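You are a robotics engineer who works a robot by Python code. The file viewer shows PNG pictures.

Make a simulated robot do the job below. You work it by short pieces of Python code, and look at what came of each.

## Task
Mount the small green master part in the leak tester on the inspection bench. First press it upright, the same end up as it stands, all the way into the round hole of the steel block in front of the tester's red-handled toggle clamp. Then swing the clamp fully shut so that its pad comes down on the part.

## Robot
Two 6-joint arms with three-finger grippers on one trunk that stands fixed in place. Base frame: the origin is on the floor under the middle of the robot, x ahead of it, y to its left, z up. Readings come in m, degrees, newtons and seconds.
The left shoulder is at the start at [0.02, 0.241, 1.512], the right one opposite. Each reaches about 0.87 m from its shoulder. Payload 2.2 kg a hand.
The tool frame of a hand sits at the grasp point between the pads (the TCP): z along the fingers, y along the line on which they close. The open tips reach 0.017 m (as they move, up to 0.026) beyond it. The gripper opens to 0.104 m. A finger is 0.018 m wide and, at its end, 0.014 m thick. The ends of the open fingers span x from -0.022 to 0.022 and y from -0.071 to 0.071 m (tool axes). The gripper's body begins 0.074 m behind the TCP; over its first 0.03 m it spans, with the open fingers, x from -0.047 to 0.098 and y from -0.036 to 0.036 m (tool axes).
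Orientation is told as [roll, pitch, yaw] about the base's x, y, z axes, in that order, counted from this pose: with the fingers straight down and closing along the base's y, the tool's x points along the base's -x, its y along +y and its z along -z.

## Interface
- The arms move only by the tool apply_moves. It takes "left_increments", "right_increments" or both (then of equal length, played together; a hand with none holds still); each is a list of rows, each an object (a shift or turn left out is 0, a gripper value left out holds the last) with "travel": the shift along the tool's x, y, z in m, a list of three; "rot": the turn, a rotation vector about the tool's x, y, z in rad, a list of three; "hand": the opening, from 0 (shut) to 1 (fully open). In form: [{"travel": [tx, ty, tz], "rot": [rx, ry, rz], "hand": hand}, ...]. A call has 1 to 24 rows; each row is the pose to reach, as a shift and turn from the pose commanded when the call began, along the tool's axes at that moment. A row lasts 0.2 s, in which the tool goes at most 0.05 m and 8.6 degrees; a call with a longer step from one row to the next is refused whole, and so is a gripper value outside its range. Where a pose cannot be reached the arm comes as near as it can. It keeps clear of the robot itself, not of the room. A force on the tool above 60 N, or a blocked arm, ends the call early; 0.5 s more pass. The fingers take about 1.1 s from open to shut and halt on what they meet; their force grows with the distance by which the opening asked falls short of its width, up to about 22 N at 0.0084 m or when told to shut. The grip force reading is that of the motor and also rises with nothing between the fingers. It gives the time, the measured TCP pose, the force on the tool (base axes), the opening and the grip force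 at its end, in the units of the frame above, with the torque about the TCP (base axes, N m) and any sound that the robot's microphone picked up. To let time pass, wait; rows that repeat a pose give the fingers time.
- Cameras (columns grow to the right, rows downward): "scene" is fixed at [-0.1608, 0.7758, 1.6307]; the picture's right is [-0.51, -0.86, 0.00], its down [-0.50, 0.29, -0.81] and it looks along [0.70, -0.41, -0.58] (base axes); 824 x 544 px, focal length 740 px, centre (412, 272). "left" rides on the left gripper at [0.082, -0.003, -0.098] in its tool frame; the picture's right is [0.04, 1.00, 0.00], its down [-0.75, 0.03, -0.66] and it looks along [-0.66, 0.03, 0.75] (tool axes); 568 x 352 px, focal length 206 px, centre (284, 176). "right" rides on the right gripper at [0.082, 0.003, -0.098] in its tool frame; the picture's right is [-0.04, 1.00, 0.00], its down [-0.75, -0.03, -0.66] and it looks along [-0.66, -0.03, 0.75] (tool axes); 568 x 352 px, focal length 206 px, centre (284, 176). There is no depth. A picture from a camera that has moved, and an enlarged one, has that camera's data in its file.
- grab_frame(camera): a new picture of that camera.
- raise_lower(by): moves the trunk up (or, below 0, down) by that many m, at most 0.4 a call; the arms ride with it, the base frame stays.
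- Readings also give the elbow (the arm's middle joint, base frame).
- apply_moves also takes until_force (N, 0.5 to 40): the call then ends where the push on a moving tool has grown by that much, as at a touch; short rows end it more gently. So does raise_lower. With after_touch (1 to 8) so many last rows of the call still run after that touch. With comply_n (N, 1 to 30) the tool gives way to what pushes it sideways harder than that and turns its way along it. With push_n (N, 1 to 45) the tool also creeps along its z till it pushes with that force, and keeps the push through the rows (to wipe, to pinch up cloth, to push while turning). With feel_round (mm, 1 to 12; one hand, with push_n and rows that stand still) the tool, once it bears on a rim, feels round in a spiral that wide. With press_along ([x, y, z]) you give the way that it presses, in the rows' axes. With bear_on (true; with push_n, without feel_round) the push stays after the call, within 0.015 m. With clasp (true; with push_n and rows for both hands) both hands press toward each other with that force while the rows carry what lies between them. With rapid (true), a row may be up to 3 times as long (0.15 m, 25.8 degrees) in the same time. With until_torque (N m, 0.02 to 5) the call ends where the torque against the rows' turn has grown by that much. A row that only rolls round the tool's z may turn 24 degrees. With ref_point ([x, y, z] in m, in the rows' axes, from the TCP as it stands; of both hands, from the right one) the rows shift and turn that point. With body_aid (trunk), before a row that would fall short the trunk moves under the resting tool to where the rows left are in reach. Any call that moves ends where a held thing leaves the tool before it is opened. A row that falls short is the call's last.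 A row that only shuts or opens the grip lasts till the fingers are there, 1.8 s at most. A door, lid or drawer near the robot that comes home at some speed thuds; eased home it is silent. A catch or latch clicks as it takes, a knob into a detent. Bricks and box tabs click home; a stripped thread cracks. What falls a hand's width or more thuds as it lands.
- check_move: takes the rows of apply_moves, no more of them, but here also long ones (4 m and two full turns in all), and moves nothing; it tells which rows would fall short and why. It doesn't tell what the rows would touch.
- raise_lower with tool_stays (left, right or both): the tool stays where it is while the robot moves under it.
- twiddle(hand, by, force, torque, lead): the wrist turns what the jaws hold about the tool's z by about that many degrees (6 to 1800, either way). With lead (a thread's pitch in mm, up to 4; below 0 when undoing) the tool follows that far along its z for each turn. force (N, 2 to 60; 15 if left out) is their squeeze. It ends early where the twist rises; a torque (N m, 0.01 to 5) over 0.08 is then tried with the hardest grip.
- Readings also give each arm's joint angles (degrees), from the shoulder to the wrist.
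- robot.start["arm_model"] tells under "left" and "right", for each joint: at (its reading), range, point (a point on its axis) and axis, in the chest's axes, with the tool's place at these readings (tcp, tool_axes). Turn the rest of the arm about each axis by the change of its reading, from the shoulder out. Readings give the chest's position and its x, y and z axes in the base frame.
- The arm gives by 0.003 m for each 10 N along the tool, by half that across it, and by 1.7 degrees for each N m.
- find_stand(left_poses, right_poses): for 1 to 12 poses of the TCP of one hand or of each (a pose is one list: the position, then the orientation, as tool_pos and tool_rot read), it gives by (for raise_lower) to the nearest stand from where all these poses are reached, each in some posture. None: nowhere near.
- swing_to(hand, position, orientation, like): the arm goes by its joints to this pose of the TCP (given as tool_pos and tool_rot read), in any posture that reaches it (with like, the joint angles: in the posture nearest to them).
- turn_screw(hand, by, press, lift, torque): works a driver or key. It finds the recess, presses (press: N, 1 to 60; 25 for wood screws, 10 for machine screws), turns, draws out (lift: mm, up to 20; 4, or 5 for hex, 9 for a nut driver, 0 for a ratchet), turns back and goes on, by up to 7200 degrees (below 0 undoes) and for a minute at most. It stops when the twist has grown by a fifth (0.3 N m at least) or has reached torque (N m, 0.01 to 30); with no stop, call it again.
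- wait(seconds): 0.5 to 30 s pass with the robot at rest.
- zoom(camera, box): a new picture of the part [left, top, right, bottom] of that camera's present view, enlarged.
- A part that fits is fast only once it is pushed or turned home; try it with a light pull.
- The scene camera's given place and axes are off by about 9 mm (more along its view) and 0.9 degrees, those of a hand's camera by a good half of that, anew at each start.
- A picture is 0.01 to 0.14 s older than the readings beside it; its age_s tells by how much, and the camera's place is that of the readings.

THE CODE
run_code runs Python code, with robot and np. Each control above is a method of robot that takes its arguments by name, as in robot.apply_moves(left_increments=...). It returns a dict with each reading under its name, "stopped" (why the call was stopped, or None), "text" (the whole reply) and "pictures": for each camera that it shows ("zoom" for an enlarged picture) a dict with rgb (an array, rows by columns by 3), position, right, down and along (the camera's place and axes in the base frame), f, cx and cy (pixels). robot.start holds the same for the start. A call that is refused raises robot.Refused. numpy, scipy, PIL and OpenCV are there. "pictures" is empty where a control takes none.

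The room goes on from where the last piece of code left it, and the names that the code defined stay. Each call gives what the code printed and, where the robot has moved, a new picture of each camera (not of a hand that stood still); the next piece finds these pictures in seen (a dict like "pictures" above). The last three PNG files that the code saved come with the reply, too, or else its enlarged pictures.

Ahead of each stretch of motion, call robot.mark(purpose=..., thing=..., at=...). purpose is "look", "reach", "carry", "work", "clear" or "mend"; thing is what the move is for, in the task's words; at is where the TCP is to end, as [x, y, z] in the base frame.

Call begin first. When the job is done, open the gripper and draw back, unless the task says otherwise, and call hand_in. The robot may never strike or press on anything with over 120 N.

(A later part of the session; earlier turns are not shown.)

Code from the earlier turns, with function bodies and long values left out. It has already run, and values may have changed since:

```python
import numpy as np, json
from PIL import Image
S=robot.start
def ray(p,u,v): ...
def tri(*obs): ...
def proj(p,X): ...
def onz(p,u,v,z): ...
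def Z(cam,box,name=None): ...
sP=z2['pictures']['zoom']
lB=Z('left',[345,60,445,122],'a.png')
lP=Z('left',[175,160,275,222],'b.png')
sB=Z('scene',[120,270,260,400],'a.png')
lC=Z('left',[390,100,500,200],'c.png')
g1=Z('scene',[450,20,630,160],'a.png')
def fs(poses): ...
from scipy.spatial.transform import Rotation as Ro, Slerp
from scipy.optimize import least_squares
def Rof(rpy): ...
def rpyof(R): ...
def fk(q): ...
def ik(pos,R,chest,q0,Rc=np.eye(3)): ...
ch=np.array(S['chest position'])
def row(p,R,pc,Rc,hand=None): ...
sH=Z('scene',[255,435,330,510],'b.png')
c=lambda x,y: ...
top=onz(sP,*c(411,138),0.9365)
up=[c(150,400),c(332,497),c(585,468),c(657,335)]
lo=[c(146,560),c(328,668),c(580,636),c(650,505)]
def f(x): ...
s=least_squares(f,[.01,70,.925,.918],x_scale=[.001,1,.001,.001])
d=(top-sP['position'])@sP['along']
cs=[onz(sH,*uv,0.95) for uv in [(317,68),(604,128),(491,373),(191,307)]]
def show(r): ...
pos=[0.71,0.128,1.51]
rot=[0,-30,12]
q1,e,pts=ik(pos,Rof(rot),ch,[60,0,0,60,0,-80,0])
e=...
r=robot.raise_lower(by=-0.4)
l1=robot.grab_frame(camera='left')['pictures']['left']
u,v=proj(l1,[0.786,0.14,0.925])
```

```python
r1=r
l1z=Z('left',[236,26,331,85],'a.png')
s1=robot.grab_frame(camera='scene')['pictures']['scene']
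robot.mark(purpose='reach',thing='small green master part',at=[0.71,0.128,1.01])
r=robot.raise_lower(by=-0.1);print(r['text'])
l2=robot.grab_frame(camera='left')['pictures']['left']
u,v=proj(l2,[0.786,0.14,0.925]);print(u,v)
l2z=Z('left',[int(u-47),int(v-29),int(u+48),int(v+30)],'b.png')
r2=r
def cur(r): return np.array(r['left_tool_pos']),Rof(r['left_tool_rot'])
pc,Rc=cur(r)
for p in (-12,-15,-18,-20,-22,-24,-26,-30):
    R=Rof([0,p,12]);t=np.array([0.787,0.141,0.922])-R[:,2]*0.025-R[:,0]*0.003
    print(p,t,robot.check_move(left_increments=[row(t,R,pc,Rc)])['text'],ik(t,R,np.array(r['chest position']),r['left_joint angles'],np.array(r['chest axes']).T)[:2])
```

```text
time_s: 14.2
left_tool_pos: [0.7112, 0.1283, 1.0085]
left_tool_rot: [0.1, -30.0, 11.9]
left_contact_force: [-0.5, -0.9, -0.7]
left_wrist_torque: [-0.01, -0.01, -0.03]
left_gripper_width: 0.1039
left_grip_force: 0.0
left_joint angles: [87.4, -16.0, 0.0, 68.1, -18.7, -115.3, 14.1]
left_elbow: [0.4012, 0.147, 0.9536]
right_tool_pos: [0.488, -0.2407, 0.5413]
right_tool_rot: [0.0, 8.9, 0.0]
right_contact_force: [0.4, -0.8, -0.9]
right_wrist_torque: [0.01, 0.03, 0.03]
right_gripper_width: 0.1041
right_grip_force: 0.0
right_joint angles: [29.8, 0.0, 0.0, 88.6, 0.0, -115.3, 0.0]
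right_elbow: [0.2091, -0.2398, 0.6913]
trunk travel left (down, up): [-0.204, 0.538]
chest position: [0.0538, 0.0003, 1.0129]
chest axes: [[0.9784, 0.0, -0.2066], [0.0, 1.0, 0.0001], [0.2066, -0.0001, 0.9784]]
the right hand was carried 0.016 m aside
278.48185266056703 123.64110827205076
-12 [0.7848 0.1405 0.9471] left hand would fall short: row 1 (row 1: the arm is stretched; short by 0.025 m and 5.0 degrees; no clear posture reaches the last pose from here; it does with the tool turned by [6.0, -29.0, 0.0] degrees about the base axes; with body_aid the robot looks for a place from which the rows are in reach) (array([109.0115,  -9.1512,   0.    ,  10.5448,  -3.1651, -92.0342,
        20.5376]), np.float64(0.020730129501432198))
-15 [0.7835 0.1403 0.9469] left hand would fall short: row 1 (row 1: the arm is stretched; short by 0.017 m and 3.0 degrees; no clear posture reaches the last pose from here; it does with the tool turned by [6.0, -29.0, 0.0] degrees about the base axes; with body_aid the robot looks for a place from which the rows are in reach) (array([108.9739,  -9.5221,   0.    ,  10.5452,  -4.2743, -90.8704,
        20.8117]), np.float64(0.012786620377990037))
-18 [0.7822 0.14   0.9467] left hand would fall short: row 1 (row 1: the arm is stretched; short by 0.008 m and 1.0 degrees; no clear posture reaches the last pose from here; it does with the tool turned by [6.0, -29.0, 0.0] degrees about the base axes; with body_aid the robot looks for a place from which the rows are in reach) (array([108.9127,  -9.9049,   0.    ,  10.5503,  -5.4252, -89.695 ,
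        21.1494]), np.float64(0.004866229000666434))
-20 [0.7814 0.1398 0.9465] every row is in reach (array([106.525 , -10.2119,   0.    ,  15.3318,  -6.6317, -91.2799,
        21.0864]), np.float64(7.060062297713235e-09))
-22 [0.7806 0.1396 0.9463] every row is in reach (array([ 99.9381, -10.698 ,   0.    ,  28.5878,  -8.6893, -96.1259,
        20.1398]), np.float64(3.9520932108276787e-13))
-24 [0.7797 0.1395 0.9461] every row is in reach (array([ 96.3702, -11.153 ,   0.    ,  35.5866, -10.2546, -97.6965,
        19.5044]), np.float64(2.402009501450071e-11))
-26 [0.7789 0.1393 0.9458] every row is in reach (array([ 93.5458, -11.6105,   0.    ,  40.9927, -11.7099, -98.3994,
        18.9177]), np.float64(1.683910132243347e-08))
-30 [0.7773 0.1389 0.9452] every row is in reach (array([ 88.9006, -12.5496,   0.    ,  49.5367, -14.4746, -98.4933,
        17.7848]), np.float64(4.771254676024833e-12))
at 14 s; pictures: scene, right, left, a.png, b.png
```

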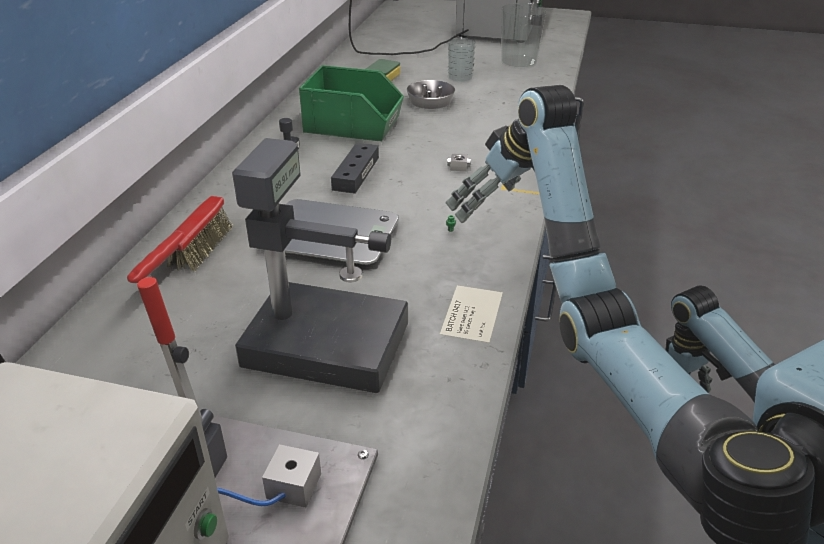

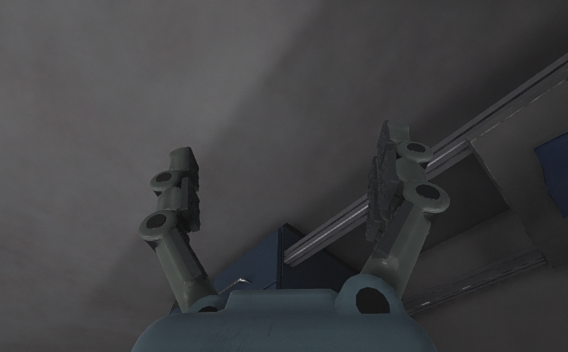

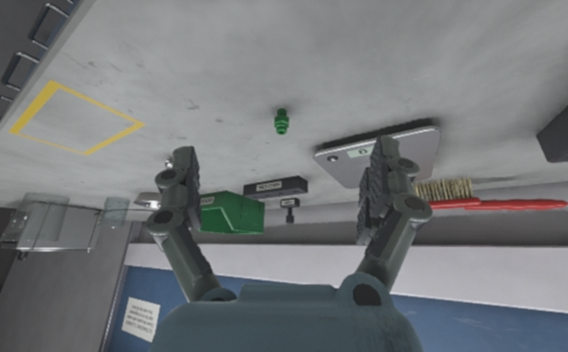

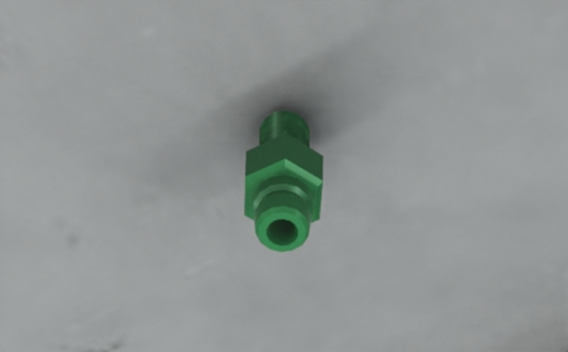

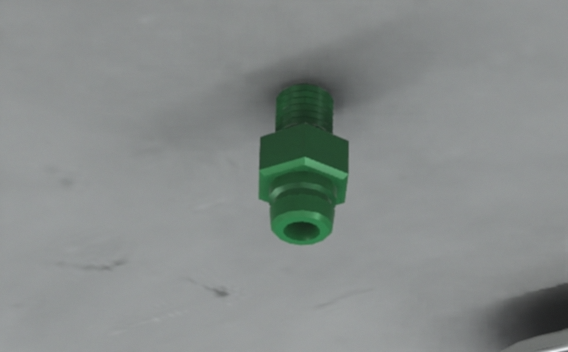

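```python
print(tri((l1z,282,232.5),(l2z,301,231.5)))
print(tri((l1z,282,232.5),(l2z,301,231.5),(sP,*c(411,138))))
print(tri((l1z,282,232.5),(l2z,301,231.5),(lP,260.5,192)))
fL=Z('left',[135,135,230,194],'a.png')
fR=Z('left',[325,128,445,203],'b.png')
fS=Z('scene',[425,150,555,236],'c.png')
```

```text
(array([0.7907, 0.1438, 0.9332]), [0.0006797835310670482, 0.0006797835310669832])
(array([0.7842, 0.1422, 0.9386]), [0.001304127415436029, 0.001539778607383816, 0.0005730190890731215])
(array([0.7839, 0.1416, 0.9401]), [0.0005093146954142545, 0.0027061190175514736, 0.0023273613978770174])
at 14 s; pictures: a.png, b.png, c.png
```

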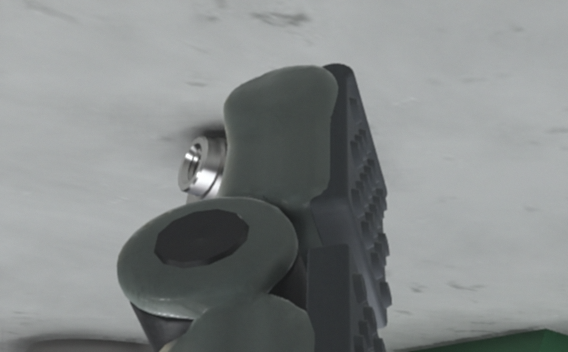

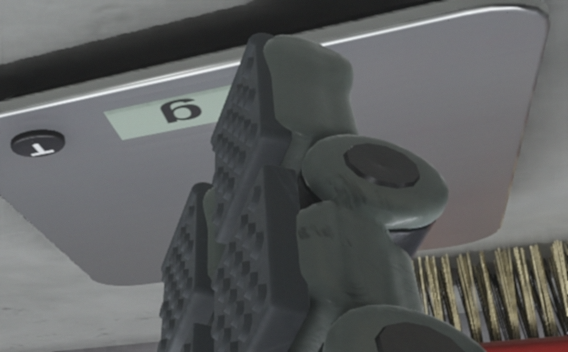

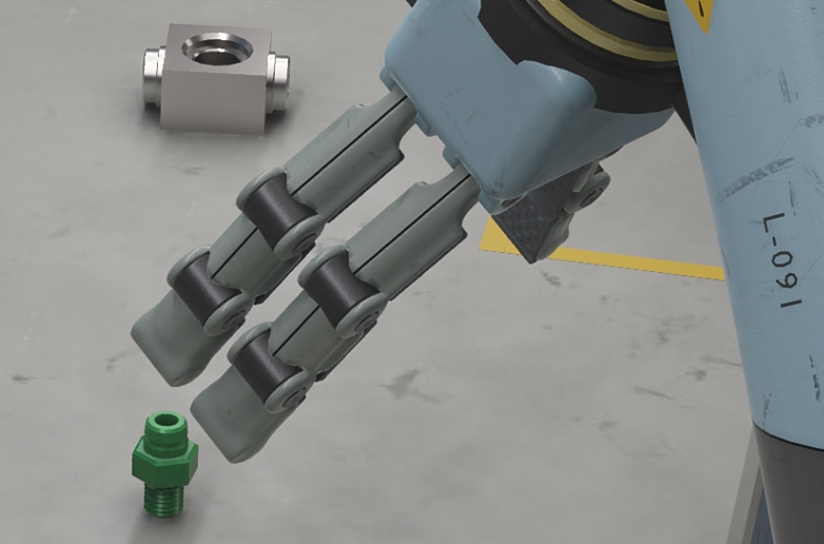

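```python
def tp(r): return np.array(r['left_tool_pos']),Rof(r['left_tool_rot'])
T0,T1,T2=tp(S),tp(r1),tp(r2)
def camR(p): return np.array([p['right'],p['down'],p['along']]).T
for p,T in ((lB,T0),(l1z,T1),(l2z,T2)):
    print(T[1].T@(p['position']-T[0]),Ro.from_matrix(T[1].T@camR(p)).as_rotvec(degrees=True))
CM=Ro.from_matrix([T[1].T@camR(p) for p,T in ((lB,T0),(l1z,T1),(l2z,T2))]).mean().as_matrix()
CP=np.mean([T[1].T@(p['position']-T[0]) for p,T in ((lB,T0),(l1z,T1),(l2z,T2))],0)
def toolof(p):
    R=Ro.from_matrix(camR(p)@CM.T).as_matrix();return p['position']-R@CP,R
def isscene(p): return abs(p['position'][0]+0.1608)<1e-3 and abs(p['position'][2]-1.6307)<1e-3
def cor(p,x):
    k=x[:6] if isscene(p) else x[6:12]
    R=camR(p);q=dict(p);q['position']=p['position']+R@k[:3];R=R@Ro.from_rotvec(k[3:]).as_matrix()
    q['right'],q['down'],q['along']=R.T;return q
W={'part':[(sP,*c(411,138),1.5),(lP,260.5,192,1.5),(l1z,282,232.5,2),(l2z,301,231.5,2)],
 'hole':[(sH,401.5,216,2),(lB,296,154.5,1.5)],
 'c1':[(sH,317,68,2),(lB,264,239,1.5)],'c2':[(sH,604,128,2),(lB,213,151,1.5)],'c3':[(sH,491,373,2),(lB,332,63,1.5)],'c4':[(sH,191,307,2),(lB,380,158,1.5)],
 'htop':[(sB,232,50,3),(lC,421,306,2)],'pad':[(sB,393,357,3),(lC,296,176,2)]}
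F=[(fL,T2,[.009,-.052,.017],352,63,6),(fL,T2,[-.009,-.052,.017],387,190,8),(fR,T2,[.022,.052,.017],252,31,6),(fR,T2,[.004,.052,.017],211,140,8),(fR,T2,[-.004,.052,.017],195,182,6),(fR,T2,[-.022,.052,.017],161,268,8),
 (fS,T2,[.009,-.052,.017],531,264,5),(g1,T0,[.009,-.052,.017],635,375,6),(g1,T0,[-.009,-.052,.017],587,346,6)]
def BA(extra=None):
    names=list(W);X0=np.concatenate([tri(*[o[:3] for o in W[n]])[0] for n in names])
    def f(x):
        res=list(x[:12]/np.array([.005,.005,.009,.009,.009,.009,.003,.003,.005,.005,.005,.005]))
        Pn={n:x[12+3*i:15+3*i] for i,n in enumerate(names)}
        for n in names:
            for p,u,v,s in W[n]: res+=list((proj(cor(p,x),Pn[n])-[u,v])/s)
        for p,T,pt,u,v,s in F: res+=list((proj(cor(p,x),T[0]+T[1]@np.array(pt))-[u,v])/s)
        for a,b in (('c1','c2'),('c2','c3'),('c3','c4'),('c4','c1')):
            res+=[(Pn[a][2]-Pn['hole'][2])/.0001,(np.linalg.norm(Pn[a]-Pn[b])-.05)/.0003]
        if extra: res+=list(extra(x,Pn))
        return res
    s=least_squares(f,np.r_[np.zeros(12),X0],x_scale=.001)
    sd=np.sqrt(np.diag(np.linalg.inv(s.jac.T@s.jac)))
    print('cost',s.cost,'cams',s.x[:12])
    Pn={n:s.x[12+3*i:15+3*i] for i,n in enumerate(names)}
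    for i,n in enumerate(names): print(n,Pn[n],sd[12+3*i:15+3*i],[ (proj(cor(p,s.x),Pn[n])-[u,v]).round(1).tolist() for p,u,v,_ in W[n]])
    print([(proj(cor(p,s.x),T[0]+T[1]@np.array(pt))-[u,v]).round(1).tolist() for p,T,pt,u,v,_ in F])
    return s.x[:12],Pn
K,PW=BA()
```

```text
[ 0.0833 -0.0041 -0.0978] [-32.5683 -31.5177  83.6717]
[ 0.0834 -0.0037 -0.0978] [-32.5195 -31.2091  83.5024]
[ 0.0815 -0.0024 -0.0985] [-32.561  -31.2531  83.6039]
cost 41.37651519693772 cams [-0.0019  0.0066  0.0091  0.0011 -0.0081 -0.0027 -0.0025 -0.0053  0.0123
 -0.0058  0.0137  0.0006]
part [0.7999 0.147  0.9258] [0.0012 0.0006 0.0009] [[-0.6, -1.0], [1.1, 2.4], [2.0, -3.5], [-2.1, -0.0]]
hole [0.4052 0.6164 0.9406] [0.0014 0.0015 0.0022] [[0.1, -0.0], [0.1, 0.0]]
c1 [0.4406 0.6168 0.9406] [0.0014 0.0015 0.0022] [[-0.1, 0.8], [-0.8, 0.6]]
c2 [0.4055 0.5811 0.9406] [0.0013 0.0015 0.0022] [[-0.4, 0.4], [-1.4, 0.3]]
c3 [0.37   0.6161 0.9406] [0.0013 0.0016 0.0022] [[-0.8, -1.3], [0.6, -1.9]]
c4 [0.405  0.6518 0.9406] [0.0014 0.0016 0.0022] [[0.3, -0.2], [0.6, -0.1]]
htop [0.4958 0.7092 1.1788] [0.0018 0.0019 0.0018] [[2.0, 3.9], [0.7, 3.9]]
pad [0.479  0.6921 1.0865] [0.0018 0.0018 0.0021] [[0.4, 0.6], [0.2, 0.7]]
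[[10.8, -2.6], [15.0, 12.3], [-2.4, -11.6], [-8.8, 0.4], [-11.2, 5.3], [-13.7, 12.3], [10.5, 16.5], [1.2, -6.4], [0.3, -2.9]]
at 14 s; pictures: none, as the robot has not moved
```

```python
def ease(t): return t*t*(3-2*t)
CMD=list(cur(r))
def go(p,R,hand=None,n=None,**kw):
    global r
    p0,Ra=CMD;p=np.array(p,float)
    rv=Ro.from_matrix(Ra.T@R).as_rotvec()
    if n is None:n=int(max(2,np.ceil(np.linalg.norm(p-p0)/.02),np.ceil(np.degrees(np.linalg.norm(rv))/4)))
    rows=[row(p0+(p-p0)*ease((i+1)/n),Ra@Ro.from_rotvec(rv*ease((i+1)/n)).as_matrix(),p0,Ra,hand) for i in range(n)]
    r=robot.apply_moves(left_increments=rows,**kw)
    CMD[:]=[p,R] if not r['stopped'] else list(cur(r))
    print('stopped:',r['stopped']);show(r);return r
def ZA(cam,X,w,name=None):
    p=robot.grab_frame(camera=cam)['pictures'][cam];u,v=proj(p,X);H,Wd=p['rgb'].shape[:2];h=w*H/Wd
    return Z(cam,[int(u-w/2),int(v-h/2),int(u+w/2),int(v+h/2)],name)
g=robot.grab_frame(camera='left');print(g.keys(),g['text'])
t=[0.7727,0.1398,0.988]
robot.mark(purpose='reach',thing='small green master part',at=t)
go(t,Rof([0,-24,12]),hand=0.36,n=6);r3=r;T3=tp(r)
l3z=ZA('left',[0.788,0.143,0.95],130,'a.png')
s3z=ZA('scene',[0.782,0.14,0.95],100,'b.png')
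```

```text
dict_keys(['stopped', 'text', 'taken', 'pictures']) taken
stopped: None
time_s: 15.8
left_tool_pos: [0.7734, 0.14, 0.9865]
left_tool_rot: [0.0, -23.9, 12.2]
left_contact_force: [-0.3, 0.5, 0.1]
left_wrist_torque: [0.01, -0.03, 0.01]
left_gripper_width: 0.0374
left_grip_force: 0.0
left_joint angles: [101.8, -11.0, 0.0, 32.5, -9.4, -100.0, 19.8]
left_elbow: [0.4109, 0.174, 1.035]
left joints allow a turn about the tool's z of: [190.0, -150.0]
trunk travel left (down, up): [-0.204, 0.538]
chest position: [0.0541, 0.0003, 1.0127]
chest axes: [[0.9783, 0.0, -0.207], [0.0, 1.0, 0.0001], [0.207, -0.0001, 0.9783]]
at 16 s; pictures: scene, left, a.png, b.png
```

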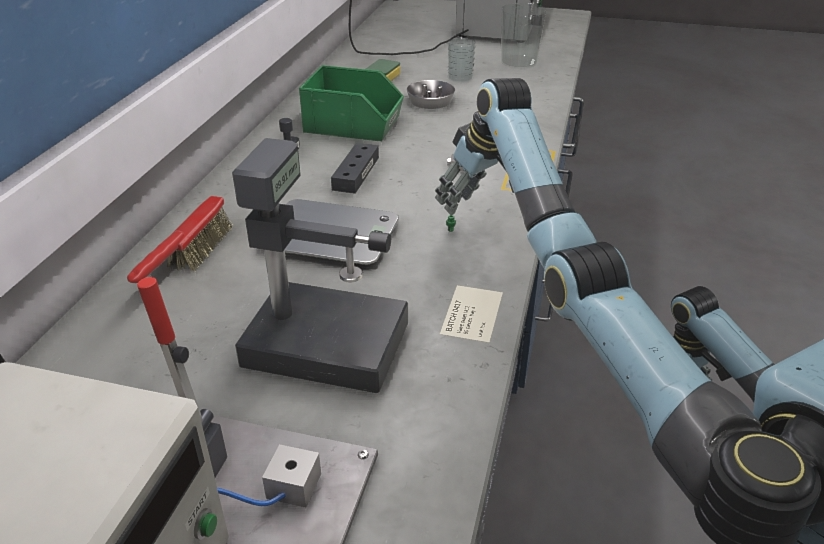

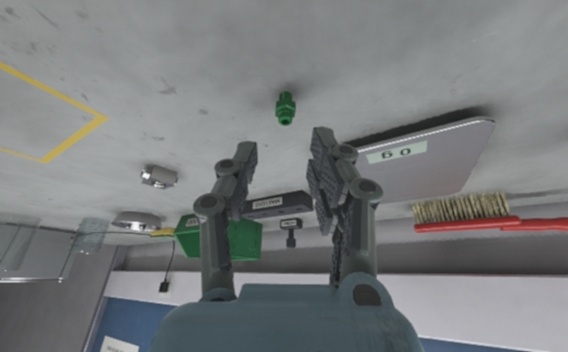

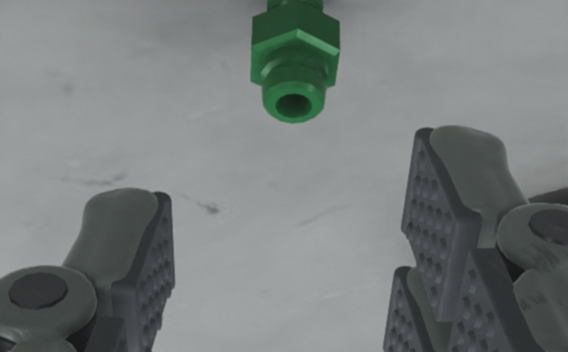

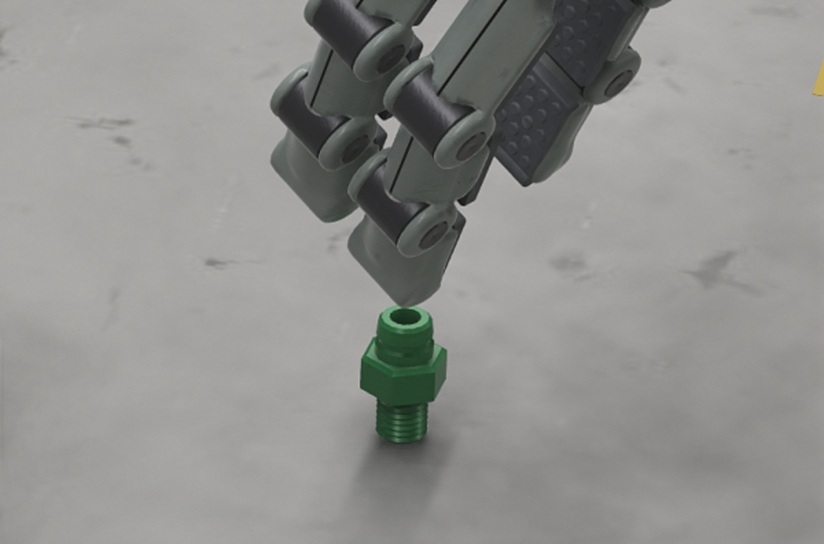

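```python
def big(p,box,name,k=4):
    Image.fromarray(p['rgb']).crop(box).resize(((box[2]-box[0])*k,(box[3]-box[1])*k),Image.BICUBIC).point(lambda v:int(255*(v/255)**0.7)).save(name)
l3p=Z('left',[250,85,321,129]);big(l3p,(0,0,568,352),'a.png',2)
l3f=Z('left',[232,118,342,186]);big(l3f,(0,0,568,352),'b.png',2)
big(s3z,(400,20,660,260),'c.png',4)
```

```text
at 16 s; pictures: a.png, b.png, c.png
```

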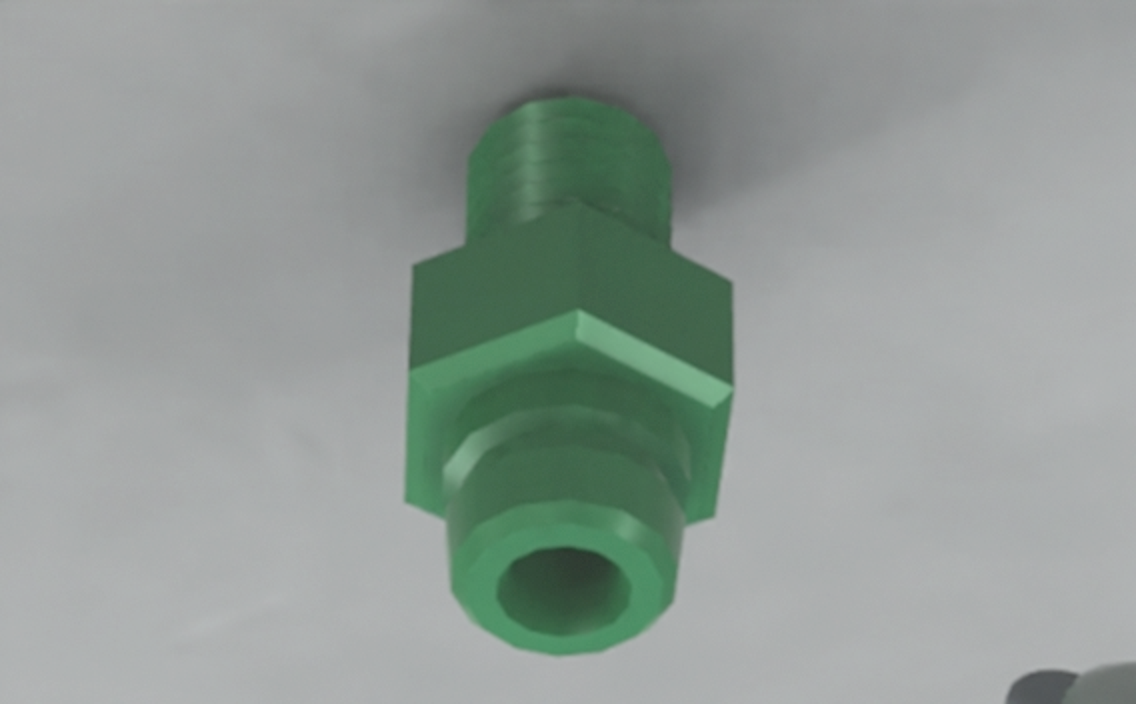

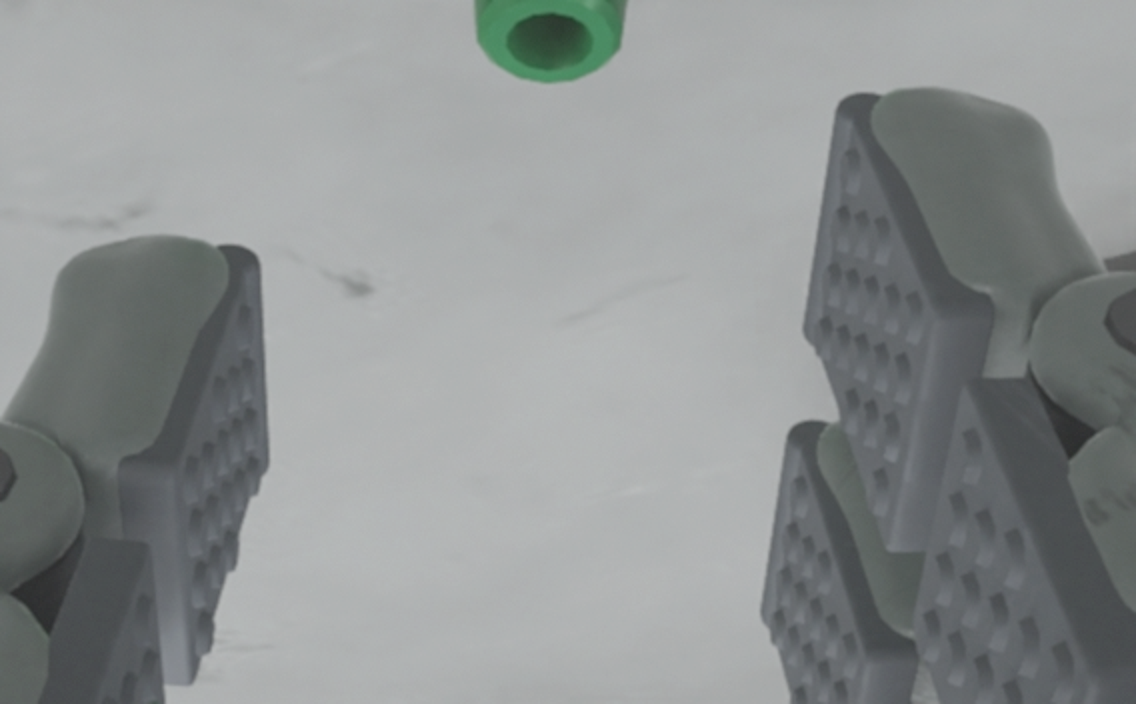

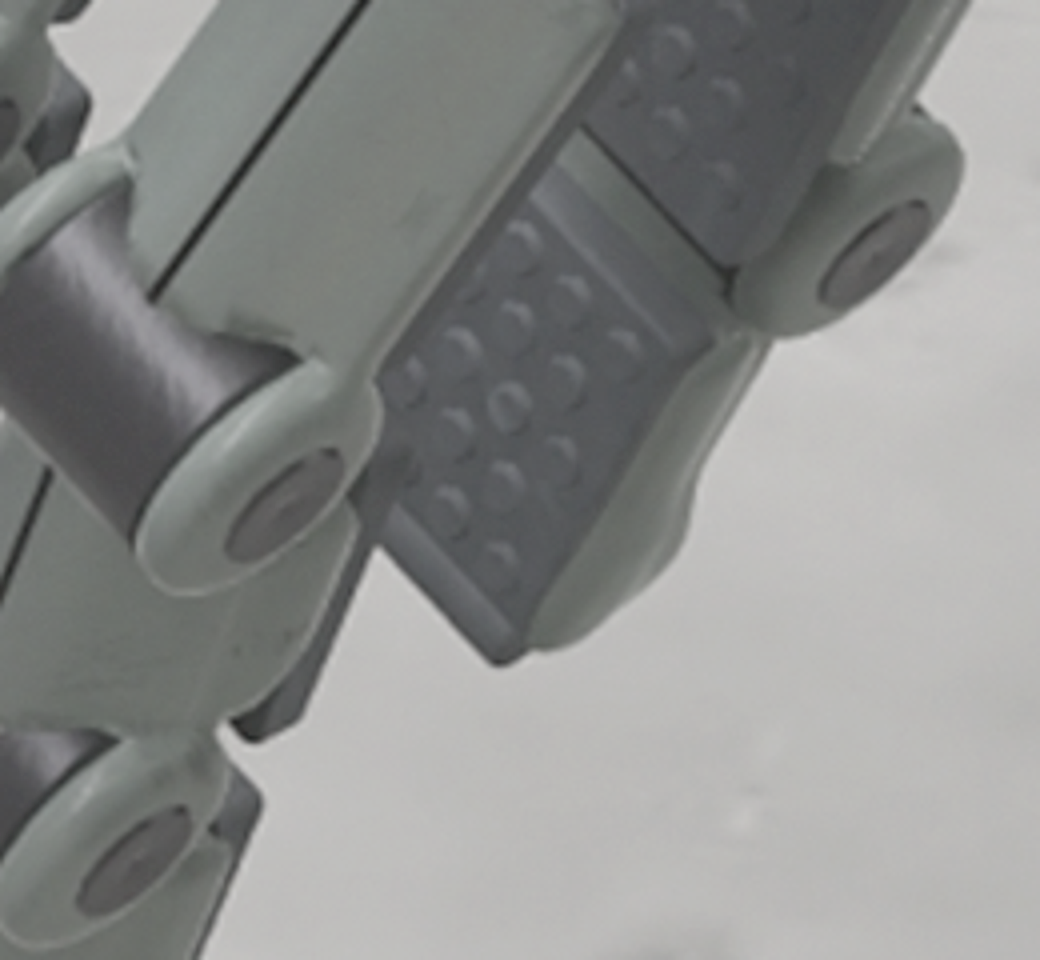

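```python
W['part'].append((l3p,564/2,591/2,2))
# finger features: (pic,T,key,x,side,u,v,sigma)
FF=[(l3f,T3,'a',.009,-1,130,132.5,2),(l3f,T3,'a',-.009,-1,134.5,232.5,2),(l3f,T3,'a',.022,1,418.5,55,2),(l3f,T3,'a',.004,1,402,166.5,2),(l3f,T3,'a',-.004,1,394,218.5,2),(l3f,T3,'a',-.022,1,380.5,306.5,2),
 (s3z,T3,'a',.009,-1,400+503/4,20+645/4,4),
 (fL,T2,'o',.009,-1,353,71,4),(fL,T2,'o',-.009,-1,387,190,5),(fR,T2,'o',.022,1,249,38,4),(fR,T2,'o',.004,1,211,140,5),(fR,T2,'o',-.004,1,192,187,4),(fR,T2,'o',-.022,1,161,268,5),
 (fS,T2,'o',.009,-1,531,261,5),(g1,T0,'o',.009,-1,635,371,6),(g1,T0,'o',-.009,-1,587,344,6)]
# hex vertices: (pic,k,upper,u,v); vertex k at heading a+60k, a~72
HX=[(sP,k,1,*up[k]) for k in range(4)]+[(sP,k,0,*lo[k]) for k in range(4)]
HX+=[(l3p,2,1,289,155),(l3p,2,0,289,99.5),(l3p,1,1,367,194.5),(l3p,1,0,366,141),(l3p,3,1,204.5,186),(l3p,3,0,206.5,132.5),(l3p,0,1,357.5,258.5),(l3p,4,1,202.5,251)]
def BA2(extra=None,ex0=[]):
    names=list(W);X0=np.concatenate([tri(*[o[:3] for o in W[n]])[0] for n in names]);N=12+len(X0)
    groups=[lB,l1z,l2z,l3p]+GX
    def C(p,x):
        q=cor(p,x)
        if not isscene(p):
            i=int(np.argmin([np.linalg.norm(g['position']-p['position']) for g in groups]))
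            q=cor(q,np.r_[np.zeros(6),x[N+10+6*i:N+16+6*i]])
        return q
    def f(x,pr=False):
        res=list(x[:12]/np.array([.005,.005,.009,.009,.009,.009,.003,.003,.005,.005,.005,.005]))
        Pn={n:x[12+3*i:15+3*i] for i,n in enumerate(names)}
        ya,za,yo,zo,hr,ha,h1,h0,fw,fc=x[N:N+10]
        res+=list((x[N+10:N+10+6*len(groups)].reshape(-1,6)/[.0004,.0004,.0004,.0015,.0015,.0015]).ravel())
        res+=[(za-.025)/.001,(zo-.016)/.001,(ya-.0193)/.001,(yo-.053)/.002,(fw-.009)/.0003,(fc-.013)/.0004]
        for n in names:
            for p,u,v,s in W[n]: res+=list((proj(C(p,x),Pn[n])-[u,v])/s)
        for p,T,key,xx,sd,u,v,s in FF:
            y,z=(ya,za) if key=='a' else (yo,zo)
            xx=np.sign(xx)*{.009:fw,.022:fc+fw,.004:fc-fw}[abs(xx)]
            if not isscene(p): T=toolof(p)
            e=(proj(cor(p,x),T[0]+T[1]@np.array([xx,sd*y,z]))-[u,v]);res+=list(e/s)
            if pr:print(key,e.round(1),end=';')
        for p,k,upp,u,v in HX:
            an=ha+np.radians(60*k)
            e=proj(C(p,x),Pn['part']+[hr*np.cos(an),hr*np.sin(an),-(h1 if upp else h0)])-[u,v];res+=list(e/.8)
            if pr:print('h',e.round(1),end=';')
        for a,b in (('c1','c2'),('c2','c3'),('c3','c4'),('c4','c1')):
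            res+=[(Pn[a][2]-Pn['hole'][2])/.0001,(np.linalg.norm(Pn[a]-Pn[b])-.05)/.0003]
        return res
    s=least_squares(f,np.r_[np.zeros(12),X0,.019,.025,.053,.016,.0098,1.26,.01,.017,.009,.013,np.zeros(6*len(groups))],x_scale=.001)
    sd=np.sqrt(np.diag(np.linalg.inv(s.jac.T@s.jac)));f(s.x,True)
    print('\ncost',s.cost,'cams',s.x[:12],'\n',s.x[N:N+10])
    Pn={n:s.x[12+3*i:15+3*i] for i,n in enumerate(names)}
    for i,n in enumerate(names): print(n,Pn[n],sd[12+3*i:15+3*i])
    return s.x[:12],Pn,(lambda p:C(p,s.x)),s.x[N:N+10]
GX=[]
print(T3[1].T@(l3p['position']-T3[0]),Ro.from_matrix(T3[1].T@camR(l3p)).as_rotvec(degrees=True), r3['pictures']['left']['position'],l3p['position'])
CP=np.array([0.0822,-0.003,-0.098])
K,PW,CC,GE=BA2()
Tt=toolof(l3p);print(Tt[0],rpyof(Tt[1]),'part in tool',Tt[1].T@(PW['part']-Tt[0]))
```

```text
Traceback (most recent call last):
  File "code16", line 48, in <module>
    print(T3[1].T@(l3p['position']-T3[0]),Ro.from_matrix(T3[1].T@camR(l3p)).as_rotvec(degrees=True), r3['pictures']['left']['position'],l3p['position'])
                                                                                                     ~~~~~~~~~~~~~~^^^^^^^^
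KeyError: 'left'
at 16 s; pictures: none, as the robot has not moved
```

```python
print(T3[1].T@(l3p['position']-T3[0]),Ro.from_matrix(T3[1].T@camR(l3p)).as_rotvec(degrees=True), l3z['position'],l3p['position'])
CP=np.array([0.0822,-0.003,-0.098])
K,PW,CC,GE=BA2()
Tt=toolof(l3p);print(Tt[0],rpyof(Tt[1]),'part in tool',Tt[1].T@(PW['part']-Tt[0]))
```

```text
[ 0.0822 -0.0033 -0.0971] [-32.6734 -31.2678  83.5144] [0.6622 0.1126 1.042 ] [0.6622 0.1126 1.042 ]
a [-0.4 -1.1];a [-0.2  0.3];a [ 0.4 -0.6];a [-0.2  0. ];a [-0.1 -0.6];a [-0.2  0.8];a [-0.1  1. ];o [0.8 1.2];o [0.9 3.2];o [0.6 0.9];o [-1.   0.8];o [-0.1  0.3];o [-0.5  0.1];o [-0.6  4.8];o [-2.5 -1.9];o [-0.   1.5];h [ 0.2 -1.1];h [0.1 0.1];h [0.3 0.1];h [-0.3  0.4];h [0.  0.5];h [-0.1 -0.4];h [0.  0.1];h [-0.2 -0. ];h [0.  0.2];h [0.4 1.1];h [ 0.2 -0.4];h [ 0.1 -0.7];h [-0.3  0. ];h [-0.3 -0.3];h [-0.1 -0.1];h [-0.1  0. ];
cost 19.541519596837688 cams [-0.0025  0.0034 -0.0005 -0.0026 -0.0031  0.0007 -0.0015 -0.0019 -0.0018
  0.0042  0.011   0.0019] 
 [0.0185 0.024  0.059  0.0168 0.0097 1.2505 0.0098 0.0172 0.0085 0.0129]
part [0.79   0.1451 0.9285] [0.0011 0.0004 0.0009]
hole [0.395  0.6183 0.9492] [0.0015 0.0015 0.0022]
c1 [0.4303 0.6185 0.9492] [0.0015 0.0014 0.0022]
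c2 [0.3951 0.583  0.9492] [0.0015 0.0014 0.0022]
c3 [0.3597 0.6182 0.9492] [0.0015 0.0015 0.0022]
c4 [0.3949 0.6537 0.9492] [0.0015 0.0015 0.0022]
htop [0.4866 0.71   1.1873] [0.0019 0.0019 0.0019]
pad [0.4694 0.6932 1.095 ] [0.0019 0.0018 0.0022]
[0.7738 0.1401 0.9858] [  0.0394 -23.9477  12.3128] part in tool [0.0078 0.0014 0.0592]
at 16 s; pictures: none, as the robot has not moved
```

```python
CMD[:]=[(Tt[0]+T3[0])/2,Rof([0,-23.93,12.25])]
Rg=Rof([0,-22,11.7]);tg=np.array([0.790,0.1451,0.9162])-Rg@np.array([0.006,0,0.0235]);print(tg)
print(robot.check_move(left_increments=[row(tg,Rg,*CMD)])['text'],ik(tg,Rg,np.array(r['chest position']),r['left_joint angles'],np.array(r['chest axes']).T)[:2])
robot.mark(purpose='reach',thing='small green master part',at=tg.tolist())
go(tg,Rg,hand=0.29,n=6);r4=r;T4=tp(r)
l4=ZA('left',[0.79,0.145,0.916],100);big(l4,(0,0,568,352),'a.png',2)
s4=ZA('scene',[0.79,0.145,0.925],90,'b.png')
```

```text
[0.7868 0.1444 0.9402]
every row is in reach (array([101.5668, -10.0774,   0.    ,  24.0819,  -8.0481, -93.1293,
        19.8728]), np.float64(1.8214921435451895e-09))
stopped: None
time_s: 17.3
left_tool_pos: [0.7853, 0.143, 0.9417]
left_tool_rot: [0.0, -22.3, 11.8]
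left_contact_force: [0.3, 0.0, -0.4]
left_wrist_torque: [0.0, -0.02, 0.03]
left_gripper_width: 0.0295
left_grip_force: 0.2
left_joint angles: [100.8, -10.2, 0.0, 26.2, -8.4, -94.1, 19.8]
left_elbow: [0.4113, 0.1822, 1.0315]
left joints allow a turn about the tool's z of: [190.0, -150.0]
trunk travel left (down, up): [-0.204, 0.538]
chest position: [0.054, 0.0003, 1.0128]
chest axes: [[0.9784, 0.0, -0.2069], [0.0, 1.0, 0.0001], [0.2069, -0.0001, 0.9784]]
at 17 s; pictures: scene, left, a.png, b.png
```

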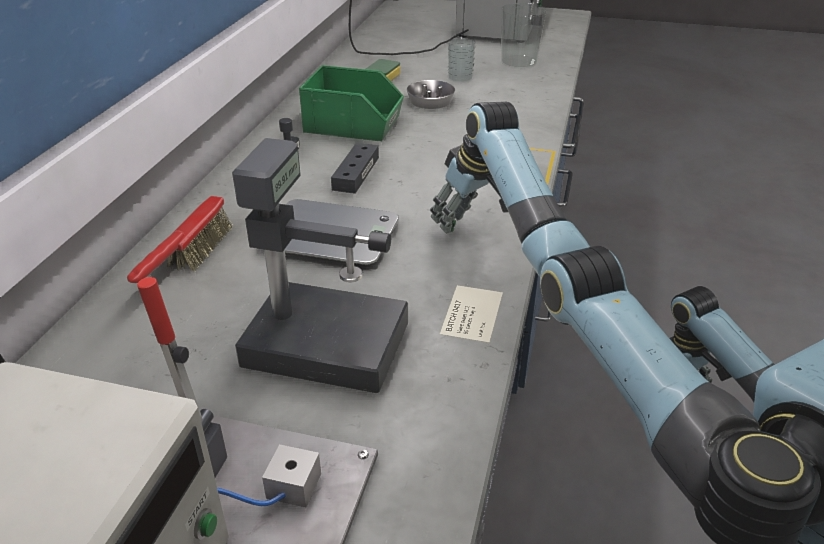

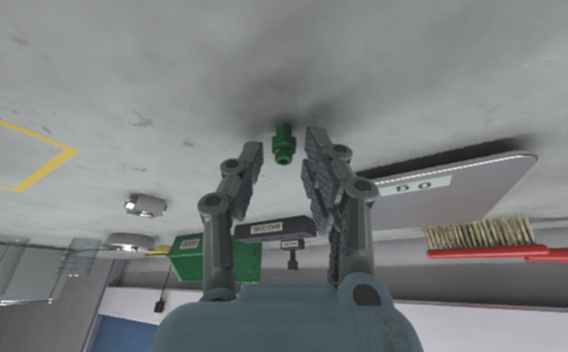

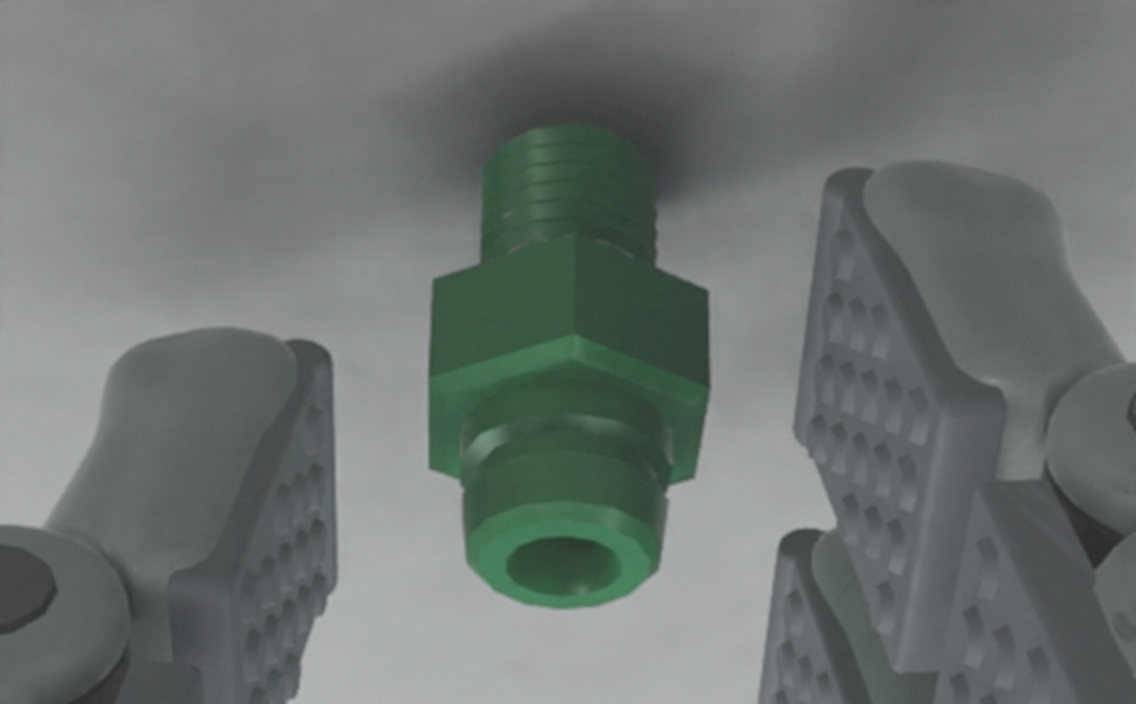

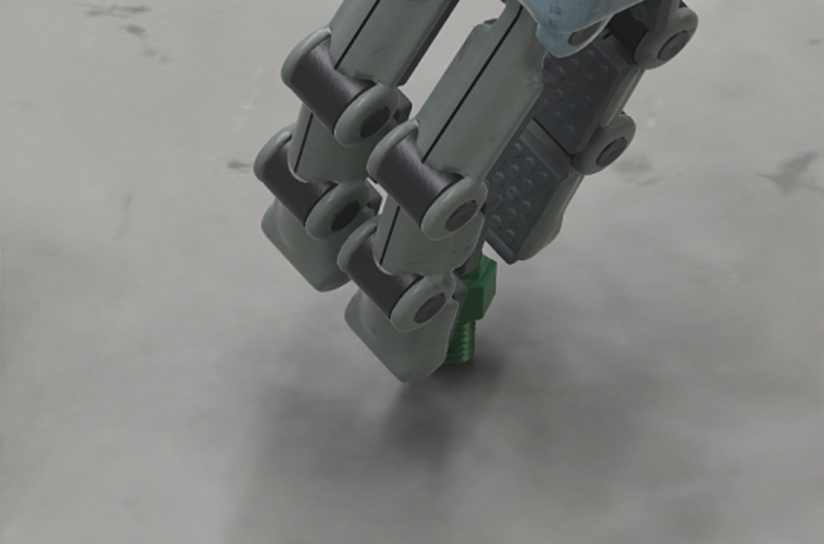

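```python
W['part'].append((l4,563/2,566/2,1.5))
HX+=[(l4,2,1,287.5,167.5),(l4,2,0,287.5,116.5),(l4,1,1,355,193),(l4,1,0,354.5,145),(l4,3,1,214.5,188.5),(l4,3,0,216.5,139.5),(l4,0,1,347.5,238.5),(l4,4,1,214.5,234)]
GX=[l4]
K,PW,CC,GE=BA2()
Tt=toolof(l4);print(Tt[0],rpyof(Tt[1]),'part top in tool',Tt[1].T@(PW['part']-Tt[0]))
X,e=tri((CC(l4),166,181),(CC(s4),511,259));print('single corner rel part top',X-PW['part'],e,'tool',Tt[1].T@(X-Tt[0]))
print('hex mid in tool',Tt[1].T@(PW['part']-[0,0,.0135]-Tt[0]))
```

```text
a [-0.3 -1.2];a [-0.2  0.2];a [ 0.3 -0.6];a [-0.2  0.1];a [-0.1 -0.6];a [-0.2  0.9];a [-0.9 -0.5];o [0.8 1. ];o [0.9 3.1];o [0.5 0.9];o [-1.1  0.9];o [-0.1  0.3];o [-0.5  0.2];o [-1.1  3.8];o [-2.5 -1.6];o [-0.1  1.6];h [ 0. -1.];h [0.1 0.2];h [0.4 0.2];h [-0.2  0.4];h [-0.1  0.4];h [-0.2 -0.4];h [0.1 0.1];h [-0.1 -0.1];h [-0.  -0.1];h [0.4 1.2];h [ 0.2 -0.6];h [ 0.2 -0.5];h [-0.4 -0.1];h [-0.4 -0.1];h [-0.  -0.1];h [-0.1  0.1];h [-0.4 -0.4];h [0.2 0. ];h [0.2 1.1];h [-0.4 -0.4];h [0.  0.4];h [ 0.2 -0.3];h [-0.3 -0. ];h [ 0.3 -0.3];
cost 23.052235740409742 cams [-0.0027  0.0033 -0.0015 -0.0031 -0.0027 -0.     -0.0015 -0.0016 -0.0022
  0.0056  0.011   0.0017] 
 [0.0186 0.0239 0.0591 0.0167 0.0097 1.2514 0.0099 0.0172 0.0085 0.0129]
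part [0.7898 0.145  0.9283] [0.001  0.0003 0.0009]
hole [0.3944 0.6185 0.9489] [0.0014 0.0014 0.0022]
c1 [0.4297 0.6187 0.9489] [0.0014 0.0014 0.0022]
c2 [0.3945 0.5832 0.9489] [0.0014 0.0014 0.0022]
c3 [0.3592 0.6184 0.9489] [0.0014 0.0014 0.0022]
c4 [0.3943 0.6539 0.9489] [0.0015 0.0015 0.0022]
htop [0.4864 0.7103 1.1871] [0.0018 0.0019 0.0018]
pad [0.4691 0.6935 1.0947] [0.0019 0.0018 0.0022]
[0.7854 0.1439 0.9407] [ -0.0453 -22.3618  11.9415] part top in tool [0.0006 0.0002 0.0132]
single corner rel part top [ 0.0002 -0.0147 -0.0124] [0.00011473456716589308, 0.00011473456716581108] tool [ 0.008  -0.0142  0.0236]
hex mid in tool [0.0058 0.0002 0.0257]
at 17 s; pictures: none, as the robot has not moved
```

```python
t=CMD[0]+CMD[1]@np.array([-0.0003,0,0.0018])
robot.mark(purpose='reach',thing='small green master part',at=t.tolist())
d=[-0.0003,0,0.0018]
r=robot.apply_moves(left_increments=[{'travel':d},{'travel':d,'hand':0.2},{'travel':d,'hand':0.0}]);CMD[0]=t;print(r['stopped']);show(r)
l5=ZA('left',[0.79,0.145,0.916],100);big(l5,(0,0,568,352),'a.png',2)
s5=ZA('scene',[0.79,0.145,0.925],90,'b.png')
```

```text
None
time_s: 18.7
left_tool_pos: [0.7873, 0.1436, 0.9406]
left_tool_rot: [0.0, -22.4, 11.2]
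left_contact_force: [-0.5, 0.5, 1.0]
left_mean force: [-0.11, -0.09, 0.19]
left_wrist_torque: [0.02, 0.0, 0.01]
left_gripper_width: 0.0181
left_grip_force: 21.8
left_joint angles: [101.0, -10.1, 0.0, 25.4, -8.1, -93.5, 19.3]
left_elbow: [0.4122, 0.1798, 1.0357]
left joints allow a turn about the tool's z of: [190.0, -150.0]
trunk travel left (down, up): [-0.204, 0.538]
chest position: [0.0538, 0.0003, 1.0128]
chest axes: [[0.9784, 0.0, -0.2067], [0.0, 1.0, 0.0001], [0.2067, -0.0001, 0.9784]]
at 19 s; pictures: scene, left, a.png, b.png
```

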